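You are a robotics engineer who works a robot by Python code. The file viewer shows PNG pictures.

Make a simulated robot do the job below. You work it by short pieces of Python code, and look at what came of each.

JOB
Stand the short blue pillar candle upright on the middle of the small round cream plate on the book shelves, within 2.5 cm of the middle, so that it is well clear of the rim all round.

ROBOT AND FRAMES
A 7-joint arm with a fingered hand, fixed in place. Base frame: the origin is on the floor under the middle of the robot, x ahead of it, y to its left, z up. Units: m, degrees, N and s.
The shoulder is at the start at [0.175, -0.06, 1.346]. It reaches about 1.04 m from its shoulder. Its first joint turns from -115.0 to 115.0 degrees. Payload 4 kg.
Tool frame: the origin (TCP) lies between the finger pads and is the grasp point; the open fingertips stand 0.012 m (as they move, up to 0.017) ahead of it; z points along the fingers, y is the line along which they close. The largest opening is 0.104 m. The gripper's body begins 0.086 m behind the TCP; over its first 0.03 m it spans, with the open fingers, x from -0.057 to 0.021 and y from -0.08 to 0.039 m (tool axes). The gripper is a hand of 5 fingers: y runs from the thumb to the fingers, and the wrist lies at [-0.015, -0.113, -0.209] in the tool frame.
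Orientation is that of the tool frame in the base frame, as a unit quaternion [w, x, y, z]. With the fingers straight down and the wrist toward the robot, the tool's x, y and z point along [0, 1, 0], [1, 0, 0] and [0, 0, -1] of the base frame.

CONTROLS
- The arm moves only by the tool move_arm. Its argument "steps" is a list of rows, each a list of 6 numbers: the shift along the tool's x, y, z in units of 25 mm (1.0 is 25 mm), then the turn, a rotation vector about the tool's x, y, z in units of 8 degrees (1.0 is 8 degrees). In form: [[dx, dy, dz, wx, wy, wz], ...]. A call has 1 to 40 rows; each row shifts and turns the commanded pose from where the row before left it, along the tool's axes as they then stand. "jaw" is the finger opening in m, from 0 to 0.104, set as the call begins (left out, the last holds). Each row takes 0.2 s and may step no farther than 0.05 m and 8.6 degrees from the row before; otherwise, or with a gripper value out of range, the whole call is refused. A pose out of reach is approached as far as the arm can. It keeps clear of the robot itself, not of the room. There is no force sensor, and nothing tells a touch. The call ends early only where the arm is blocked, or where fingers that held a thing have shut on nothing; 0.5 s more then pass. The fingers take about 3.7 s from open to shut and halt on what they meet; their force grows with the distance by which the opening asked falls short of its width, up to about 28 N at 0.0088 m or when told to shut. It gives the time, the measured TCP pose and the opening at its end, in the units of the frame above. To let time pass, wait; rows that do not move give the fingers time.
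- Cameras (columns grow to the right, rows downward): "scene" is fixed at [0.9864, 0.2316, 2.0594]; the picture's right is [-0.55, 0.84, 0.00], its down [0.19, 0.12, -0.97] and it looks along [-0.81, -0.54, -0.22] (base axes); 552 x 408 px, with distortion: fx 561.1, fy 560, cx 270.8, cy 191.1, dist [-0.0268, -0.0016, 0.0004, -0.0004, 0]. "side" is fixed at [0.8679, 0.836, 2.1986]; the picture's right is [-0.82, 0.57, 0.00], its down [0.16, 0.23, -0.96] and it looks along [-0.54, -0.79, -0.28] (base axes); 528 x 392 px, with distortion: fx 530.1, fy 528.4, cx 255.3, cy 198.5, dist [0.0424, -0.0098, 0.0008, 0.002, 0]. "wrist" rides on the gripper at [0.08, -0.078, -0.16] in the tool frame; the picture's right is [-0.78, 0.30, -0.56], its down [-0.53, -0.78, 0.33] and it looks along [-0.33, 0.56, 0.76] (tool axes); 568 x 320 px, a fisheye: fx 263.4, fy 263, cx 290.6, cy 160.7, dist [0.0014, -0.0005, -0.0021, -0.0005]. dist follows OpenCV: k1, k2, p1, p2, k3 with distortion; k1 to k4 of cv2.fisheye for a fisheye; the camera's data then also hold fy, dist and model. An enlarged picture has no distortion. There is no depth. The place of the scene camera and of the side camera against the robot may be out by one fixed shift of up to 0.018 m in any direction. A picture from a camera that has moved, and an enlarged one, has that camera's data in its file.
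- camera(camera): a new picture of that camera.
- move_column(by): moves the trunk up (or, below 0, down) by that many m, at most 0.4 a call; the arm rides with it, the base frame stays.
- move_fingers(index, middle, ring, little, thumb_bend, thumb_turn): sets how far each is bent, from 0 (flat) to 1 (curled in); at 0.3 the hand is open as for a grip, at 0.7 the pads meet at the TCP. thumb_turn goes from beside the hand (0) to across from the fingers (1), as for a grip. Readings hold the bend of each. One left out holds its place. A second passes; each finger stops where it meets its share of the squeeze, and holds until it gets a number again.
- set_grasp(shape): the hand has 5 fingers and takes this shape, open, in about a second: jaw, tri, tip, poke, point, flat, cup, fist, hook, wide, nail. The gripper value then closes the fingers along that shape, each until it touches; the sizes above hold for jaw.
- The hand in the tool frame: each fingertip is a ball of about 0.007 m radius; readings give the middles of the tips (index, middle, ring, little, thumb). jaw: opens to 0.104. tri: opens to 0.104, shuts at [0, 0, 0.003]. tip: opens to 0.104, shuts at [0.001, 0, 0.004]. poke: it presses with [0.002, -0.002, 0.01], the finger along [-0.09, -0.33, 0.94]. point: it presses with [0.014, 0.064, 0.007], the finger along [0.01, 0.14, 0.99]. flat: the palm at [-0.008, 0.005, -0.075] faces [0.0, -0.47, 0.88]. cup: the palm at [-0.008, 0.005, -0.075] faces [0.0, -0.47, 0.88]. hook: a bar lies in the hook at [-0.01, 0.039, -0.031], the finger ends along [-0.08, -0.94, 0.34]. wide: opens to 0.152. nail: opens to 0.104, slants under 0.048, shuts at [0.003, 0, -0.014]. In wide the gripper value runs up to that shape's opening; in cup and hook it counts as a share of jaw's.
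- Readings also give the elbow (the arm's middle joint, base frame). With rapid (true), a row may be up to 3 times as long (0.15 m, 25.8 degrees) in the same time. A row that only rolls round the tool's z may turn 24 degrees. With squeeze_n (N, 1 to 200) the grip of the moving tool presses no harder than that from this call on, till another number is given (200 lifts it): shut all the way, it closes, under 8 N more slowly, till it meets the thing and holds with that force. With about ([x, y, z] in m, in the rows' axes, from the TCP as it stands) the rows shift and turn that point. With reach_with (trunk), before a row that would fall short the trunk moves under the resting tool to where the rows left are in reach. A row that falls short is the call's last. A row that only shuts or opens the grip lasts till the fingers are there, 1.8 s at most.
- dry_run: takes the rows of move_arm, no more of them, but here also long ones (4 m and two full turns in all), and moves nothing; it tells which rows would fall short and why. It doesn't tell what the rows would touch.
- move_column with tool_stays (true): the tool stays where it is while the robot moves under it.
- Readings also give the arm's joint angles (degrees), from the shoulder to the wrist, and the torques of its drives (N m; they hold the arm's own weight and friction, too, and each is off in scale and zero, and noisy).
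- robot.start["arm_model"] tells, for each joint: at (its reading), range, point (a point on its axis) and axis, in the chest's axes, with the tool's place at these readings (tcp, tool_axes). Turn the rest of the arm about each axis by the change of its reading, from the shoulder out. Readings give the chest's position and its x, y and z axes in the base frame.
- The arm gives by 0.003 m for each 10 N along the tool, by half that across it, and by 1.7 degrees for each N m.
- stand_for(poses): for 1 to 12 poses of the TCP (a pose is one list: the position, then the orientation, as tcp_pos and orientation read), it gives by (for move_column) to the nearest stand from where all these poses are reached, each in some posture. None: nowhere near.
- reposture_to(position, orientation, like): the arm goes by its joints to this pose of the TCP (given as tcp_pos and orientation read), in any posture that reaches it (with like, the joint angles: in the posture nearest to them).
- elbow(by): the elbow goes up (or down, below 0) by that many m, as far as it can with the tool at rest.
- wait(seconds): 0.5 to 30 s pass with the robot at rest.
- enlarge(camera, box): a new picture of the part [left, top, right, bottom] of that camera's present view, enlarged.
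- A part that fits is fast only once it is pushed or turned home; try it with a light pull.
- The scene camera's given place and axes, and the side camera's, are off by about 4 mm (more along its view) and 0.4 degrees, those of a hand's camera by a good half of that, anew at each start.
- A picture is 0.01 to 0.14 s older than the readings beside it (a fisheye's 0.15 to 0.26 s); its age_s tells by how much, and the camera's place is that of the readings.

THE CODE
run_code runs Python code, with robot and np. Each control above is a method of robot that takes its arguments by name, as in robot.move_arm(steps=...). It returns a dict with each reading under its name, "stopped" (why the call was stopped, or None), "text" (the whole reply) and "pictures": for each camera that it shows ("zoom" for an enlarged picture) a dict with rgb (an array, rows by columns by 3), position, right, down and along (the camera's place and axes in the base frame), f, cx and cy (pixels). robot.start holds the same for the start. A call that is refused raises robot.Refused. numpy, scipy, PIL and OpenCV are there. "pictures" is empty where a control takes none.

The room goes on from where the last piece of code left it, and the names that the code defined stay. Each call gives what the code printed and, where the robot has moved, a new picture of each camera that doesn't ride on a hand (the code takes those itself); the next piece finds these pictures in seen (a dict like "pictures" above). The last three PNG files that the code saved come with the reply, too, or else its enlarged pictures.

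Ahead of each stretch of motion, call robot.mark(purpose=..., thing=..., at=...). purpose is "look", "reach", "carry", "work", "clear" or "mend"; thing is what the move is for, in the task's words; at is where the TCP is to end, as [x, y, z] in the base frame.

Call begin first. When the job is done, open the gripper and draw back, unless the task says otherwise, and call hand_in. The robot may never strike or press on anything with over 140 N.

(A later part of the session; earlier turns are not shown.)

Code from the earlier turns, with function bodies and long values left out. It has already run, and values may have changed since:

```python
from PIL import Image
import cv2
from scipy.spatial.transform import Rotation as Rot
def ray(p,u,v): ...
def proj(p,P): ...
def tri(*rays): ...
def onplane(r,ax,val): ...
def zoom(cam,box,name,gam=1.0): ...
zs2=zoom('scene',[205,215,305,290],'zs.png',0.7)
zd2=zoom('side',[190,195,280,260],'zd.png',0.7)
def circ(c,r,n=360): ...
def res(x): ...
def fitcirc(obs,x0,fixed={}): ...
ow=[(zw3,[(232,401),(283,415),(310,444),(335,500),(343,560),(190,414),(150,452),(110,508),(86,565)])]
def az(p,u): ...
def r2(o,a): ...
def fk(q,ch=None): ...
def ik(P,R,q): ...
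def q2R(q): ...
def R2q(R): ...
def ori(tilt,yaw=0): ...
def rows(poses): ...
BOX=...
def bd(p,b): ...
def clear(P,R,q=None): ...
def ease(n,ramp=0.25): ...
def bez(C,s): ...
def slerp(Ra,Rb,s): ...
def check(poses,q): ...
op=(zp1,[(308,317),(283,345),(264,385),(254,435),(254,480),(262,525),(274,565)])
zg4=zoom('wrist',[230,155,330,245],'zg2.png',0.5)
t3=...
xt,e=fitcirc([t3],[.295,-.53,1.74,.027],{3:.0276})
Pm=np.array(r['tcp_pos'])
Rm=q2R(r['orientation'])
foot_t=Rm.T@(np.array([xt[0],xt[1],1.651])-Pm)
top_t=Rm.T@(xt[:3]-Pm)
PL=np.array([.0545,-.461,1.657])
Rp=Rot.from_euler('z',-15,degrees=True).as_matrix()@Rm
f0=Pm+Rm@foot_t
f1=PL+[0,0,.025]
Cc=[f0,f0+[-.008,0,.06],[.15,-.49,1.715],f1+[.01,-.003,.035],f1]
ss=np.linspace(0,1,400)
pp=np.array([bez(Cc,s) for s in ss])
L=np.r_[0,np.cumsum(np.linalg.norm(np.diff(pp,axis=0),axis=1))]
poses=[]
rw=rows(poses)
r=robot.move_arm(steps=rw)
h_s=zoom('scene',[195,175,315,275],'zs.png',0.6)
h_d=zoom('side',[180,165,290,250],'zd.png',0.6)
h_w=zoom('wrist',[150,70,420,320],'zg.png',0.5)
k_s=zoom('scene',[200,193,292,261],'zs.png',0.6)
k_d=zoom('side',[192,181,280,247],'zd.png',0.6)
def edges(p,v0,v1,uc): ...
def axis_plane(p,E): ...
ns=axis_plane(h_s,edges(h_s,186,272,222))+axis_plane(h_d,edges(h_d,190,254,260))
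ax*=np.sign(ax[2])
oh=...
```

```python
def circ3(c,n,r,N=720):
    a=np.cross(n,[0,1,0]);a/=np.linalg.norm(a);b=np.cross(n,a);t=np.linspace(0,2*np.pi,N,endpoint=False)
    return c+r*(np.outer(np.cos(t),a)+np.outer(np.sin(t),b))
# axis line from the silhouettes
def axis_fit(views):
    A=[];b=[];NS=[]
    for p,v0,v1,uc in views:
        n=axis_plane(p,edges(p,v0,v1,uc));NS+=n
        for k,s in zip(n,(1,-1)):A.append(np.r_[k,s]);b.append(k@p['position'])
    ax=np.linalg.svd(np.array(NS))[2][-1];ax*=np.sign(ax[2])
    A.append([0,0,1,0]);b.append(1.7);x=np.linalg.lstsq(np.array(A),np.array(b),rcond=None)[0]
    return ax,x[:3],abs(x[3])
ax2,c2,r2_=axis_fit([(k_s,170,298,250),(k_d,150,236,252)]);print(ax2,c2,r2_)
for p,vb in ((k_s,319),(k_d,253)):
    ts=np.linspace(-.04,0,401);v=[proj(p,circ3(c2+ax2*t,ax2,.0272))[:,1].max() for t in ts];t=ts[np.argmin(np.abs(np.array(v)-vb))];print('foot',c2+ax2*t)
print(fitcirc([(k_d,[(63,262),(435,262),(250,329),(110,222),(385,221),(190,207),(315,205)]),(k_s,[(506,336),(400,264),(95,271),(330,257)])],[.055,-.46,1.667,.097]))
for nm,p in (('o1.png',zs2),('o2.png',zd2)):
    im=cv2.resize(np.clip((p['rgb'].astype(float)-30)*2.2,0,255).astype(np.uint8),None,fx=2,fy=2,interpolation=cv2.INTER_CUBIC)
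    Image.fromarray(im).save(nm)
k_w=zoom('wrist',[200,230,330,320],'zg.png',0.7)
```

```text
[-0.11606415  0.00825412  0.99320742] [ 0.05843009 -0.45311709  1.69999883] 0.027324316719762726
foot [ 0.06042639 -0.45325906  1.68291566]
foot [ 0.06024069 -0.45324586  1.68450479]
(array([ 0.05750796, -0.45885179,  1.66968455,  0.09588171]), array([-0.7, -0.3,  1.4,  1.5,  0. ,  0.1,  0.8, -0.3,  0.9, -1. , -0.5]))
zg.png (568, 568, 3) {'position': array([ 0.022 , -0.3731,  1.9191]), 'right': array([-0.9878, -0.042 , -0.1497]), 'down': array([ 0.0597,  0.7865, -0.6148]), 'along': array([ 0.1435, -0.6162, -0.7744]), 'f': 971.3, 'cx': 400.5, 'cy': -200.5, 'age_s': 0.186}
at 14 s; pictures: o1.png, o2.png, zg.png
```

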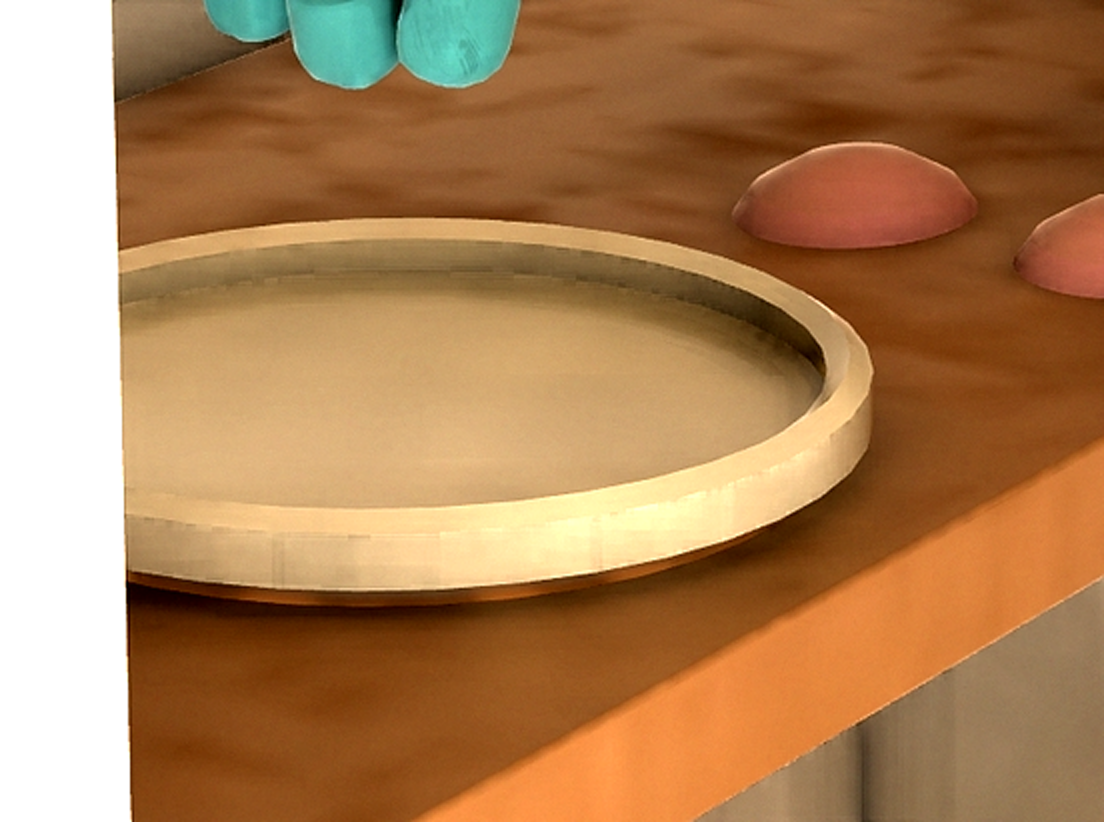

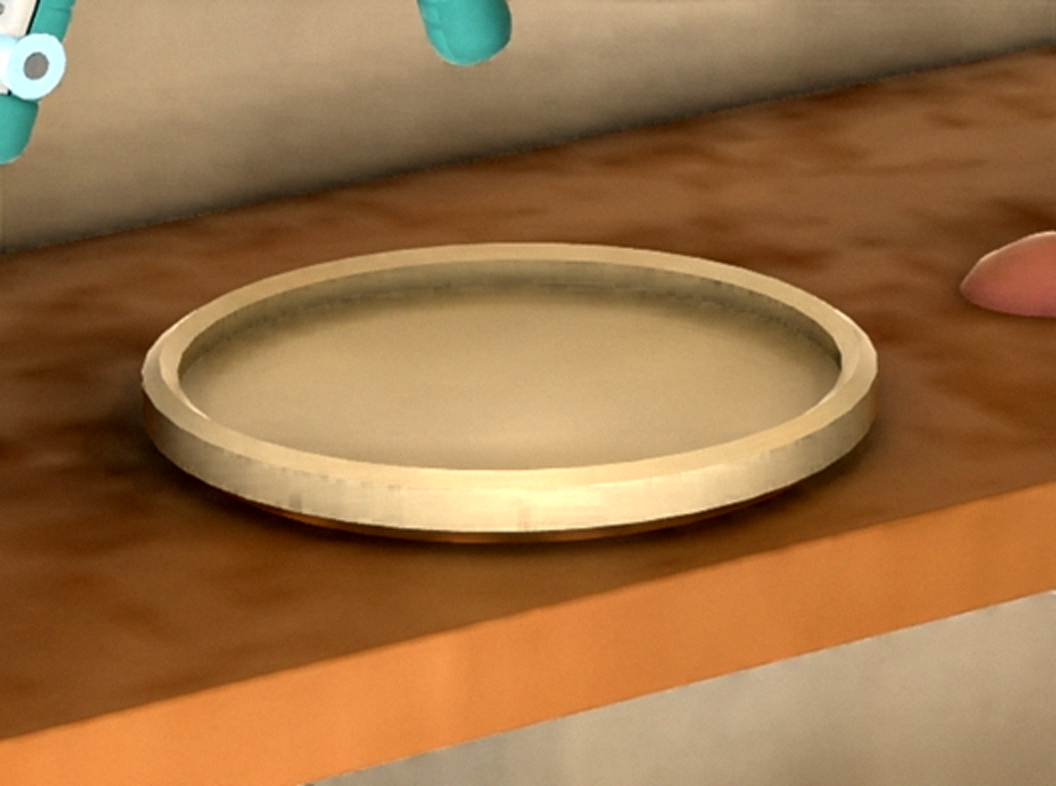

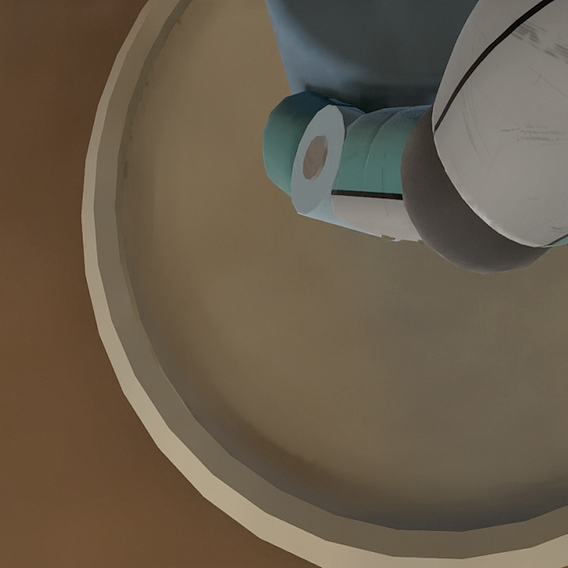

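```python
Pm=np.array(r['tcp_pos']);Rm=q2R(r['orientation']);tq0=r['joint torques']
a=(ax+2*ax2);a/=np.linalg.norm(a);rv=np.cross(a,[0,0,1]);rv*=np.arcsin(np.linalg.norm(rv))/np.linalg.norm(rv)
Rp=Rot.from_rotvec(rv).as_matrix()@Rm
f0=np.array([.058,-.458,1.681]);foot_t=Rm.T@(f0-Pm)
sr=[0,.15,.45,.75,.95,1,1,1];sz=[0,.08,.26,.48,.68,.84,.95,1]
poses=[]
for u,v in zip(sr,sz):
    R=slerp(Rm,Rp,u);f=f0+np.array([-.003*u,-.0067*u,-.025*v]);poses.append((f-R@foot_t,R))
check(poses,r['joint angles'])
robot.mark(purpose='carry',thing='short blue pillar candle',at=poses[-1][0].tolist())
r=robot.move_arm(steps=rows(poses));print(poses[-1][0],r['text'])
m_s=zoom('scene',[200,193,292,261],'zs.png',0.6)
m_d=zoom('side',[192,181,280,247],'zd.png',0.6)
m_w=zoom('wrist',[150,70,420,320],'zg.png',0.5)
```

```text
[ 0.056 -0.463  1.75 ] [ 79 -10 -44  85  41  75  -5] 0.0 [ 0.14 -0.02  1.77] {'plate': (0.052, 'ring')}
[ 0.057 -0.464  1.748] [ 79 -11 -44  85  40  75  -5] 0.0001 [ 0.14 -0.02  1.77] {'plate': (0.051, 'ring')}
[ 0.059 -0.466  1.744] [ 79 -11 -42  85  38  73  -5] 0.0 [ 0.14 -0.02  1.77] {'plate': (0.047, 'ring')}
[ 0.06  -0.468  1.738] [ 79 -11 -41  86  36  72  -5] 0.0 [ 0.14 -0.01  1.77] {'plate': (0.043, 'ring')}
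[ 0.061 -0.47   1.733] [ 79 -12 -40  87  35  71  -5] 0.0 [ 0.14 -0.01  1.77] {'shelf': (0.058, 'ring'), 'plate': (0.038, 'ring')}
[ 0.062 -0.47   1.729] [ 79 -12 -40  87  35  70  -6] 0.0 [ 0.14 -0.01  1.77] {'shelf': (0.055, 'ring'), 'plate': (0.035, 'ring')}
[ 0.062 -0.47   1.726] [ 79 -12 -40  88  35  70  -6] 0.0 [ 0.14 -0.01  1.77] {'shelf': (0.052, 'ring'), 'plate': (0.032, 'ring')}
[ 0.062 -0.47   1.725] [ 79 -12 -40  88  35  69  -6] 0.0 [ 0.14 -0.01  1.77] {'shelf': (0.051, 'ring'), 'plate': (0.031, 'ring')}
[ 0.06165787 -0.47014024  1.724972  ] clock: 15.2
tcp_pos: [0.0635, -0.4703, 1.7257]
orientation: [0.055, 0.937, -0.117, 0.324]
gripper_width: 0.0467
shape: jaw
bend: [0.54, 0.51, 0.54, 0.45, 0.52, 1.0]
fingertips: [[0.0063, 0.028, 0.0033], [-0.0106, 0.0319, 0.0034], [-0.0275, 0.0285, 0.0001], [-0.0421, 0.0415, -0.012], [0.0002, -0.0316, 0.0033]]
joint angles: [78.6, -12.1, -40.0, 88.1, 34.7, 69.8, -5.5]
joint torques: [-0.07, -4.56, 0.21, -5.98, 0.5, -0.71, 0.03]
elbow: [0.1404, -0.0069, 1.764]
joints allow a turn about the tool's z of: [90.0, -70.0]
trunk travel left (down, up): [-0.881, 0.029]
chest position: [0.1757, -0.0012, 1.3452]
chest axes: [[1.0, 0.0, -0.0002], [0.0, 1.0, 0.0004], [0.0002, -0.0004, 1.0]]
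zs.png (411, 552, 3) {'position': array([0.9864, 0.2316, 2.0594]), 'right': array([-0.5496,  0.8354,  0.    ]), 'down': array([ 0.1857,  0.1221, -0.975 ]), 'along': array([-0.8146, -0.5358, -0.2222]), 'f': 3366.0, 'cx': 424.7, 'cy': -10.5, 'age_s': 0.089}
zd.png (393, 528, 3) {'position': array([0.8679, 0.836 , 2.1986]), 'right': array([-0.8237,  0.567 ,  0.    ]), 'down': array([ 0.1587,  0.2306, -0.96  ]), 'along': array([-0.5444, -0.7908, -0.2799]), 'f': 3145.1, 'cx': 378.6, 'cy': 104.3, 'age_s': 0.096}
zg.png (568, 568, 3) {'position': array([ 0.0498, -0.3803,  1.8993]), 'right': array([-0.9985, -0.0423, -0.0349]), 'down': array([-0.0122,  0.7915, -0.611 ]), 'along': array([ 0.0534, -0.6097, -0.7908]), 'f': 432.4, 'cx': 298.4, 'cy': 200.9, 'age_s': 0.161}
at 15 s; pictures: scene, side, zs.png, zd.png, zg.png
```

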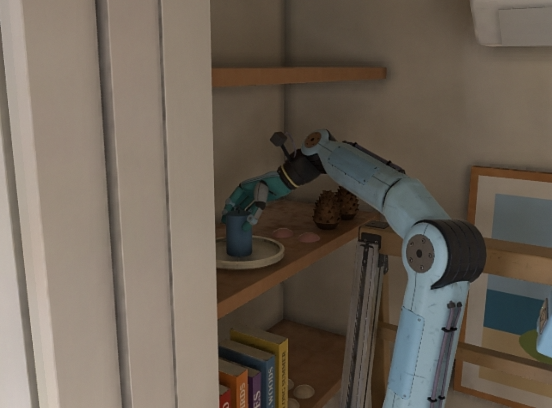

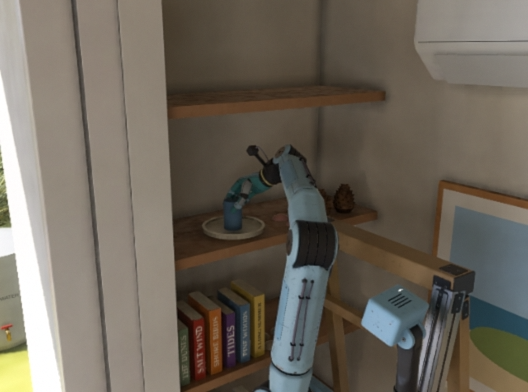

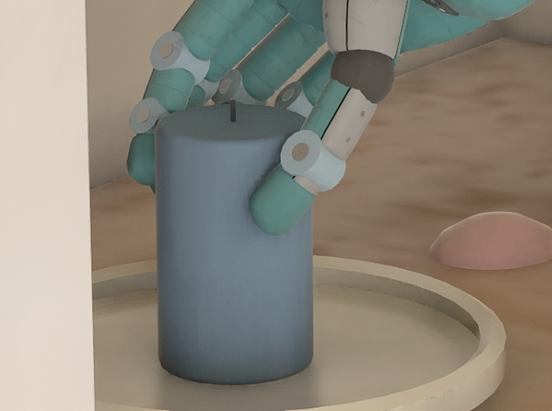

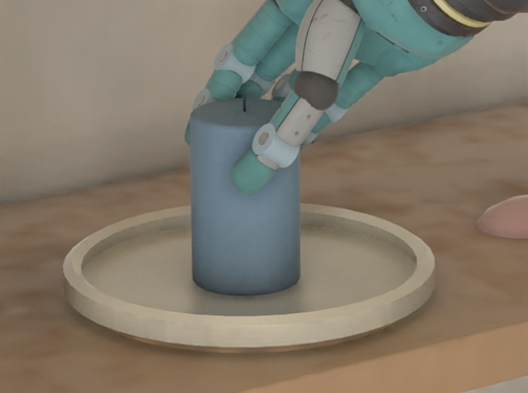

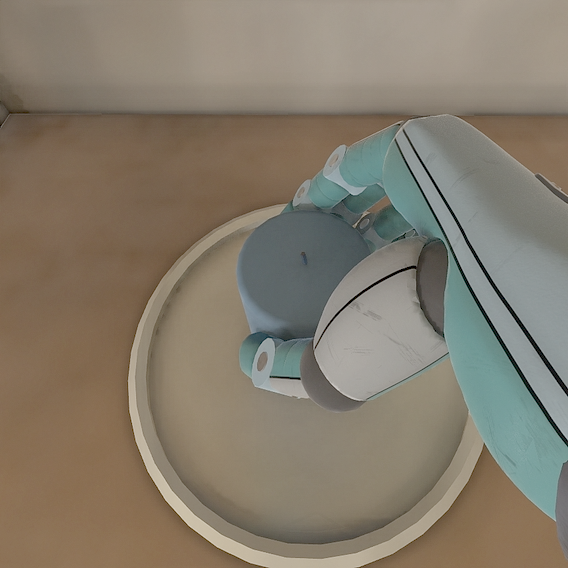

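```python
ax3,c3,r3=axis_fit([(m_s,242,345,235),(m_d,200,268,245)]);print(ax3,c3,r3)
for p,vb in ((m_s,384),(m_d,295)):
    ts=np.linspace(-.06,0,601);v=[proj(p,circ3(c3+ax3*t,ax3,.0272))[:,1].max() for t in ts];t=ts[np.argmin(np.abs(np.array(v)-vb))];print('foot',c3+ax3*t)
Pm=np.array(r['tcp_pos']);Rm=q2R(r['orientation'])
BOX['candle']=([.027,-.493,1.65],[.084,-.436,1.752])
Pend=np.array([.01,-.33,1.80])
Cc=[Pm,Pm-.08*Rm[:,2]+[-.01,0,0],[-.015,-.44,1.795],Pend]
pp=np.array([bez(Cc,s) for s in ss]);L=np.r_[0,np.cumsum(np.linalg.norm(np.diff(pp,axis=0),axis=1))]
poses=[(bez(Cc,np.interp(s*L[-1],L,ss)),Rm) for s in ease(12,.35)]
check(poses,r['joint angles'])
rw=rows(poses);print(robot.dry_run(steps=rw)['text'])
```

```text
[-0.0173231  -0.01689152  0.99970725] [ 0.0579649  -0.46054136  1.70000022] 0.027509811557534628
foot [ 0.05867861 -0.45984543  1.65881228]
foot [ 0.05865089 -0.45987245  1.66041181]
[ 0.064 -0.47   1.726] [ 79 -12 -40  88  35  70  -6] 0.0 [ 0.14 -0.01  1.77] {'shelf': (0.051, 'ring'), 'plate': (0.031, 'ring'), 'candle': (0.013, 'idxk')}
[ 0.061 -0.47   1.728] [ 79 -12 -40  88  35  70  -6] 0.0 [ 0.14 -0.01  1.77] {'shelf': (0.053, 'ring'), 'plate': (0.033, 'ring'), 'candle': (0.013, 'idxk')}
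[ 0.055 -0.468  1.735] [ 79 -11 -42  86  36  72  -6] 0.0 [ 0.14 -0.01  1.77] {'plate': (0.04, 'ring'), 'candle': (0.015, 'idxk')}
[ 0.045 -0.465  1.745] [ 79 -10 -44  83  37  75  -7] 0.0 [ 0.14 -0.02  1.77] {'plate': (0.051, 'ring'), 'candle': (0.019, 'mid')}
[ 0.03  -0.459  1.76 ] [ 79  -8 -47  79  39  79  -8] 0.0 [ 0.14 -0.03  1.77] {'upper': (0.057, 'cam'), 'candle': (0.019, 'idx')}
[ 0.014 -0.448  1.776] [ 80  -6 -51  75  42  84  -9] 0.0 [ 0.14 -0.05  1.77] {'upper': (0.041, 'cam'), 'candle': (0.028, 'idx')}
[ 0.003 -0.428  1.788] [ 81  -6 -53  73  43  88 -10] 0.0 [ 0.14 -0.05  1.77] {'upper': (0.029, 'cam'), 'candle': (0.042, 'idx')}
[-0.    -0.404  1.794] [ 81  -8 -53  73  41  89  -9] 0.0 [ 0.14 -0.03  1.77] {'upper': (0.032, 'cam'), 'candle': (0.049, 'idx')}
[ 1.000e-03 -3.780e-01  1.797e+00] [ 82 -12 -51  74  38  89  -8] 0.0 [ 0.14 -0.    1.77] {'upper': (0.046, 'cam'), 'candle': (0.05, 'idx')}
[ 0.004 -0.357  1.799] [ 83 -15 -48  76  35  89  -7] 0.0 [0.14 0.02 1.76] {'candle': (0.053, 'idx')}
[ 0.007 -0.342  1.799] [ 84 -17 -47  77  34  89  -6] 0.0 [0.14 0.03 1.76] {'candle': (0.059, 'idx')}
[ 0.009 -0.333  1.8  ] [ 85 -18 -45  77  33  90  -6] 0.0001 [0.14 0.04 1.76] {}
[ 0.01 -0.33  1.8 ] [ 86 -18 -45  77  34  90  -6] 0.0002 [0.14 0.04 1.76] {}
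every row is in reach
fingertips at the last pose, as now bent (base frame): [[0.01, -0.359, 1.8], [-0.005, -0.36, 1.791], [-0.019, -0.352, 1.782], [-0.04, -0.361, 1.783], [0.02, -0.3, 1.796]]
at 15 s; pictures: scene, side
```

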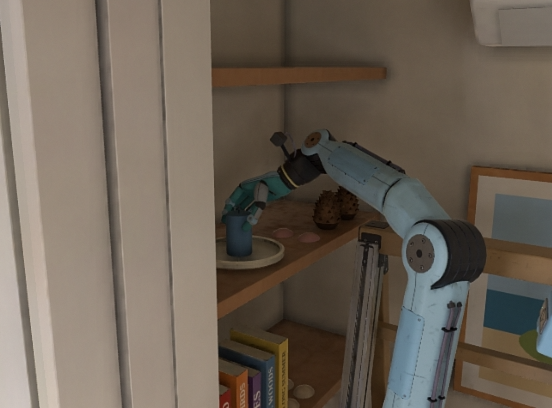

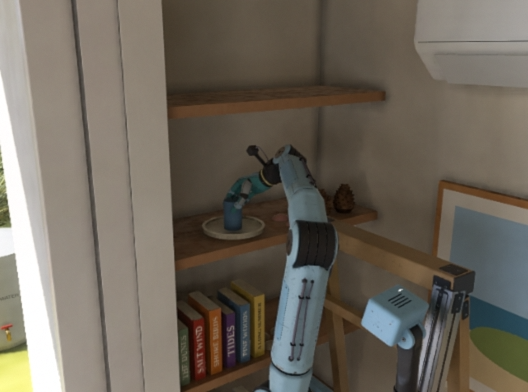

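```python
robot.mark(purpose='clear',thing='short blue pillar candle',at=Pend.tolist())
r=robot.move_arm(steps=[[0]*6],jaw=0.09);print(r['clock'],r['gripper_width'],r['fingertips'],r['stopped'])
if r['gripper_width']>0.075:
    r=robot.move_arm(steps=rw);print(r['text'])
n_s=zoom('scene',[200,193,292,261],'zs.png',0.6)
n_d=zoom('side',[192,181,280,247],'zd.png',0.6)
n_w=zoom('wrist',[150,70,420,320],'zg.png',0.5)
```

```text
17.5 0.088 [[0.006, 0.0522, 0.0041], [-0.0115, 0.0525, 0.0036], [-0.0279, 0.0522, -0.0005], [-0.0432, 0.0549, -0.0183], [-0.0005, -0.0538, 0.0027]] None
clock: 20.5
tcp_pos: [0.0106, -0.3284, 1.798]
orientation: [0.054, 0.937, -0.118, 0.324]
gripper_width: 0.088
shape: jaw
bend: [0.36, 0.36, 0.36, 0.37, 0.37, 0.98]
fingertips: [[0.006, 0.0522, 0.0041], [-0.0115, 0.0525, 0.0036], [-0.0279, 0.0522, -0.0005], [-0.0407, 0.0513, -0.0157], [-0.0005, -0.0538, 0.0027]]
joint angles: [89.0, -17.6, -43.1, 77.8, 34.9, 90.7, -7.2]
joint torques: [-0.29, 0.04, 1.47, -5.92, 0.91, -0.63, 0.01]
elbow: [0.1457, 0.041, 1.7597]
joints allow a turn about the tool's z of: [70.0, -80.0]
trunk travel left (down, up): [-0.881, 0.029]
chest position: [0.1756, -0.0009, 1.3449]
chest axes: [[1.0, 0.0, -0.0002], [0.0, 1.0, 0.0002], [0.0002, -0.0002, 1.0]]
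zs.png (411, 552, 3) {'position': array([0.9864, 0.2316, 2.0594]), 'right': array([-0.5496,  0.8354,  0.    ]), 'down': array([ 0.1857,  0.1221, -0.975 ]), 'along': array([-0.8146, -0.5358, -0.2222]), 'f': 3366.0, 'cx': 424.7, 'cy': -10.5, 'age_s': 0.099}
zd.png (393, 528, 3) {'position': array([0.8679, 0.836 , 2.1986]), 'right': array([-0.8237,  0.567 ,  0.    ]), 'down': array([ 0.1587,  0.2306, -0.96  ]), 'along': array([-0.5444, -0.7908, -0.2799]), 'f': 3145.1, 'cx': 378.6, 'cy': 104.3, 'age_s': 0.106}
zg.png (568, 568, 3) {'position': array([-0.0025, -0.2396,  1.972 ]), 'right': array([-0.9983, -0.0431, -0.0387]), 'down': array([-0.0105,  0.7915, -0.6111]), 'along': array([ 0.0571, -0.6096, -0.7907]), 'f': 432.4, 'cx': 298.4, 'cy': 200.9, 'age_s': 0.171}
at 21 s; pictures: scene, side, zs.png, zd.png, zg.png
```

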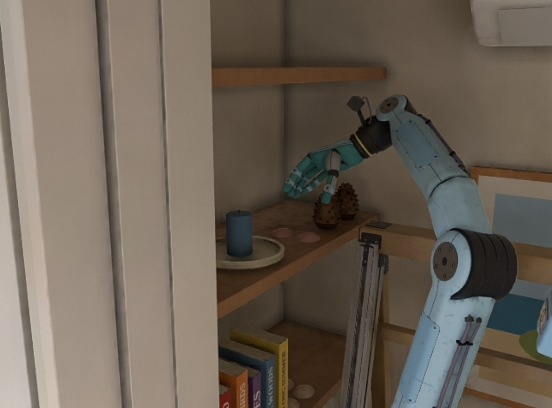

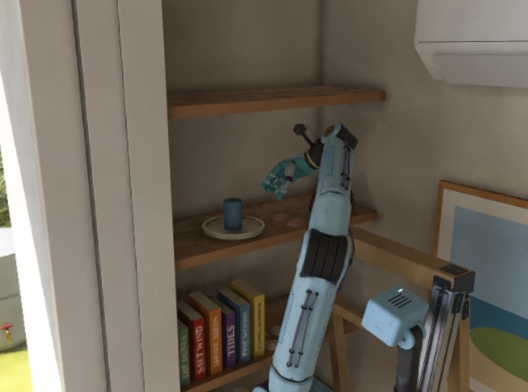

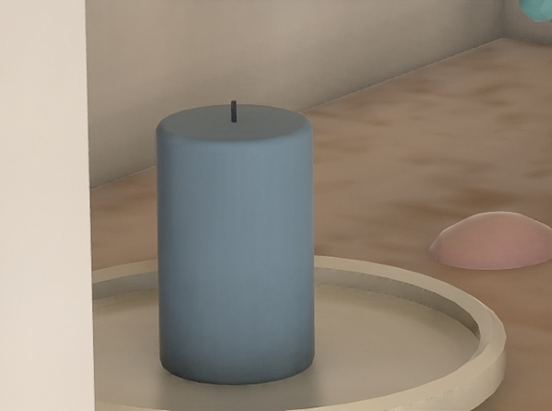

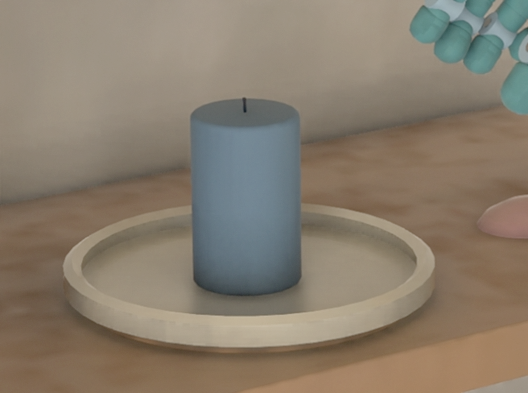

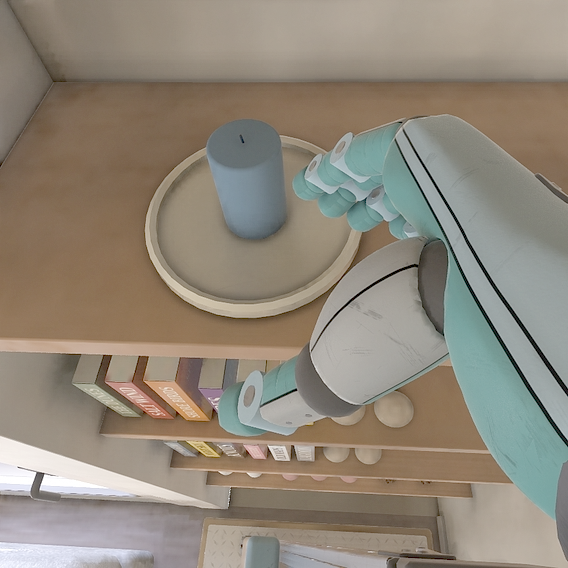

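```python
a4,c4,r4=axis_fit([(n_s,150,345,235),(n_d,135,268,245)]);print(np.degrees(np.arccos(a4[2])),c4,np.hypot(*(c4[:2]-[.057,-.460])))
print(fitcirc([(n_w,[(145,232),(158,189),(190,156),(300,140),(361,235),(245,318),(162,279),(330,288)])],[.055,-.46,1.667,.097],{2:1.665}))
print(fitcirc([(n_w,[(228,227),(240,237),(256,240),(274,234),(286,219)])],[.055,-.46,1.657,.027],{2:1.657}))
```

```text
0.026159238582903633 [ 0.05810456 -0.45980816  1.70000017] 0.0011210981135887324
(array([ 0.05758664, -0.4634813 ,  1.665     ,  0.09673735]), array([-0.6,  0.3,  1.2,  0.4, -1.9,  1.5, -1.4,  1.2]))
(array([ 0.05774408, -0.46719991,  1.657     ,  0.02786334]), array([ 0.1, -0.2,  0.1,  0. , -0. ]))
at 21 s; pictures: none, as the robot has not moved
```

Request:
hand_in()

```text
Handed in.
```

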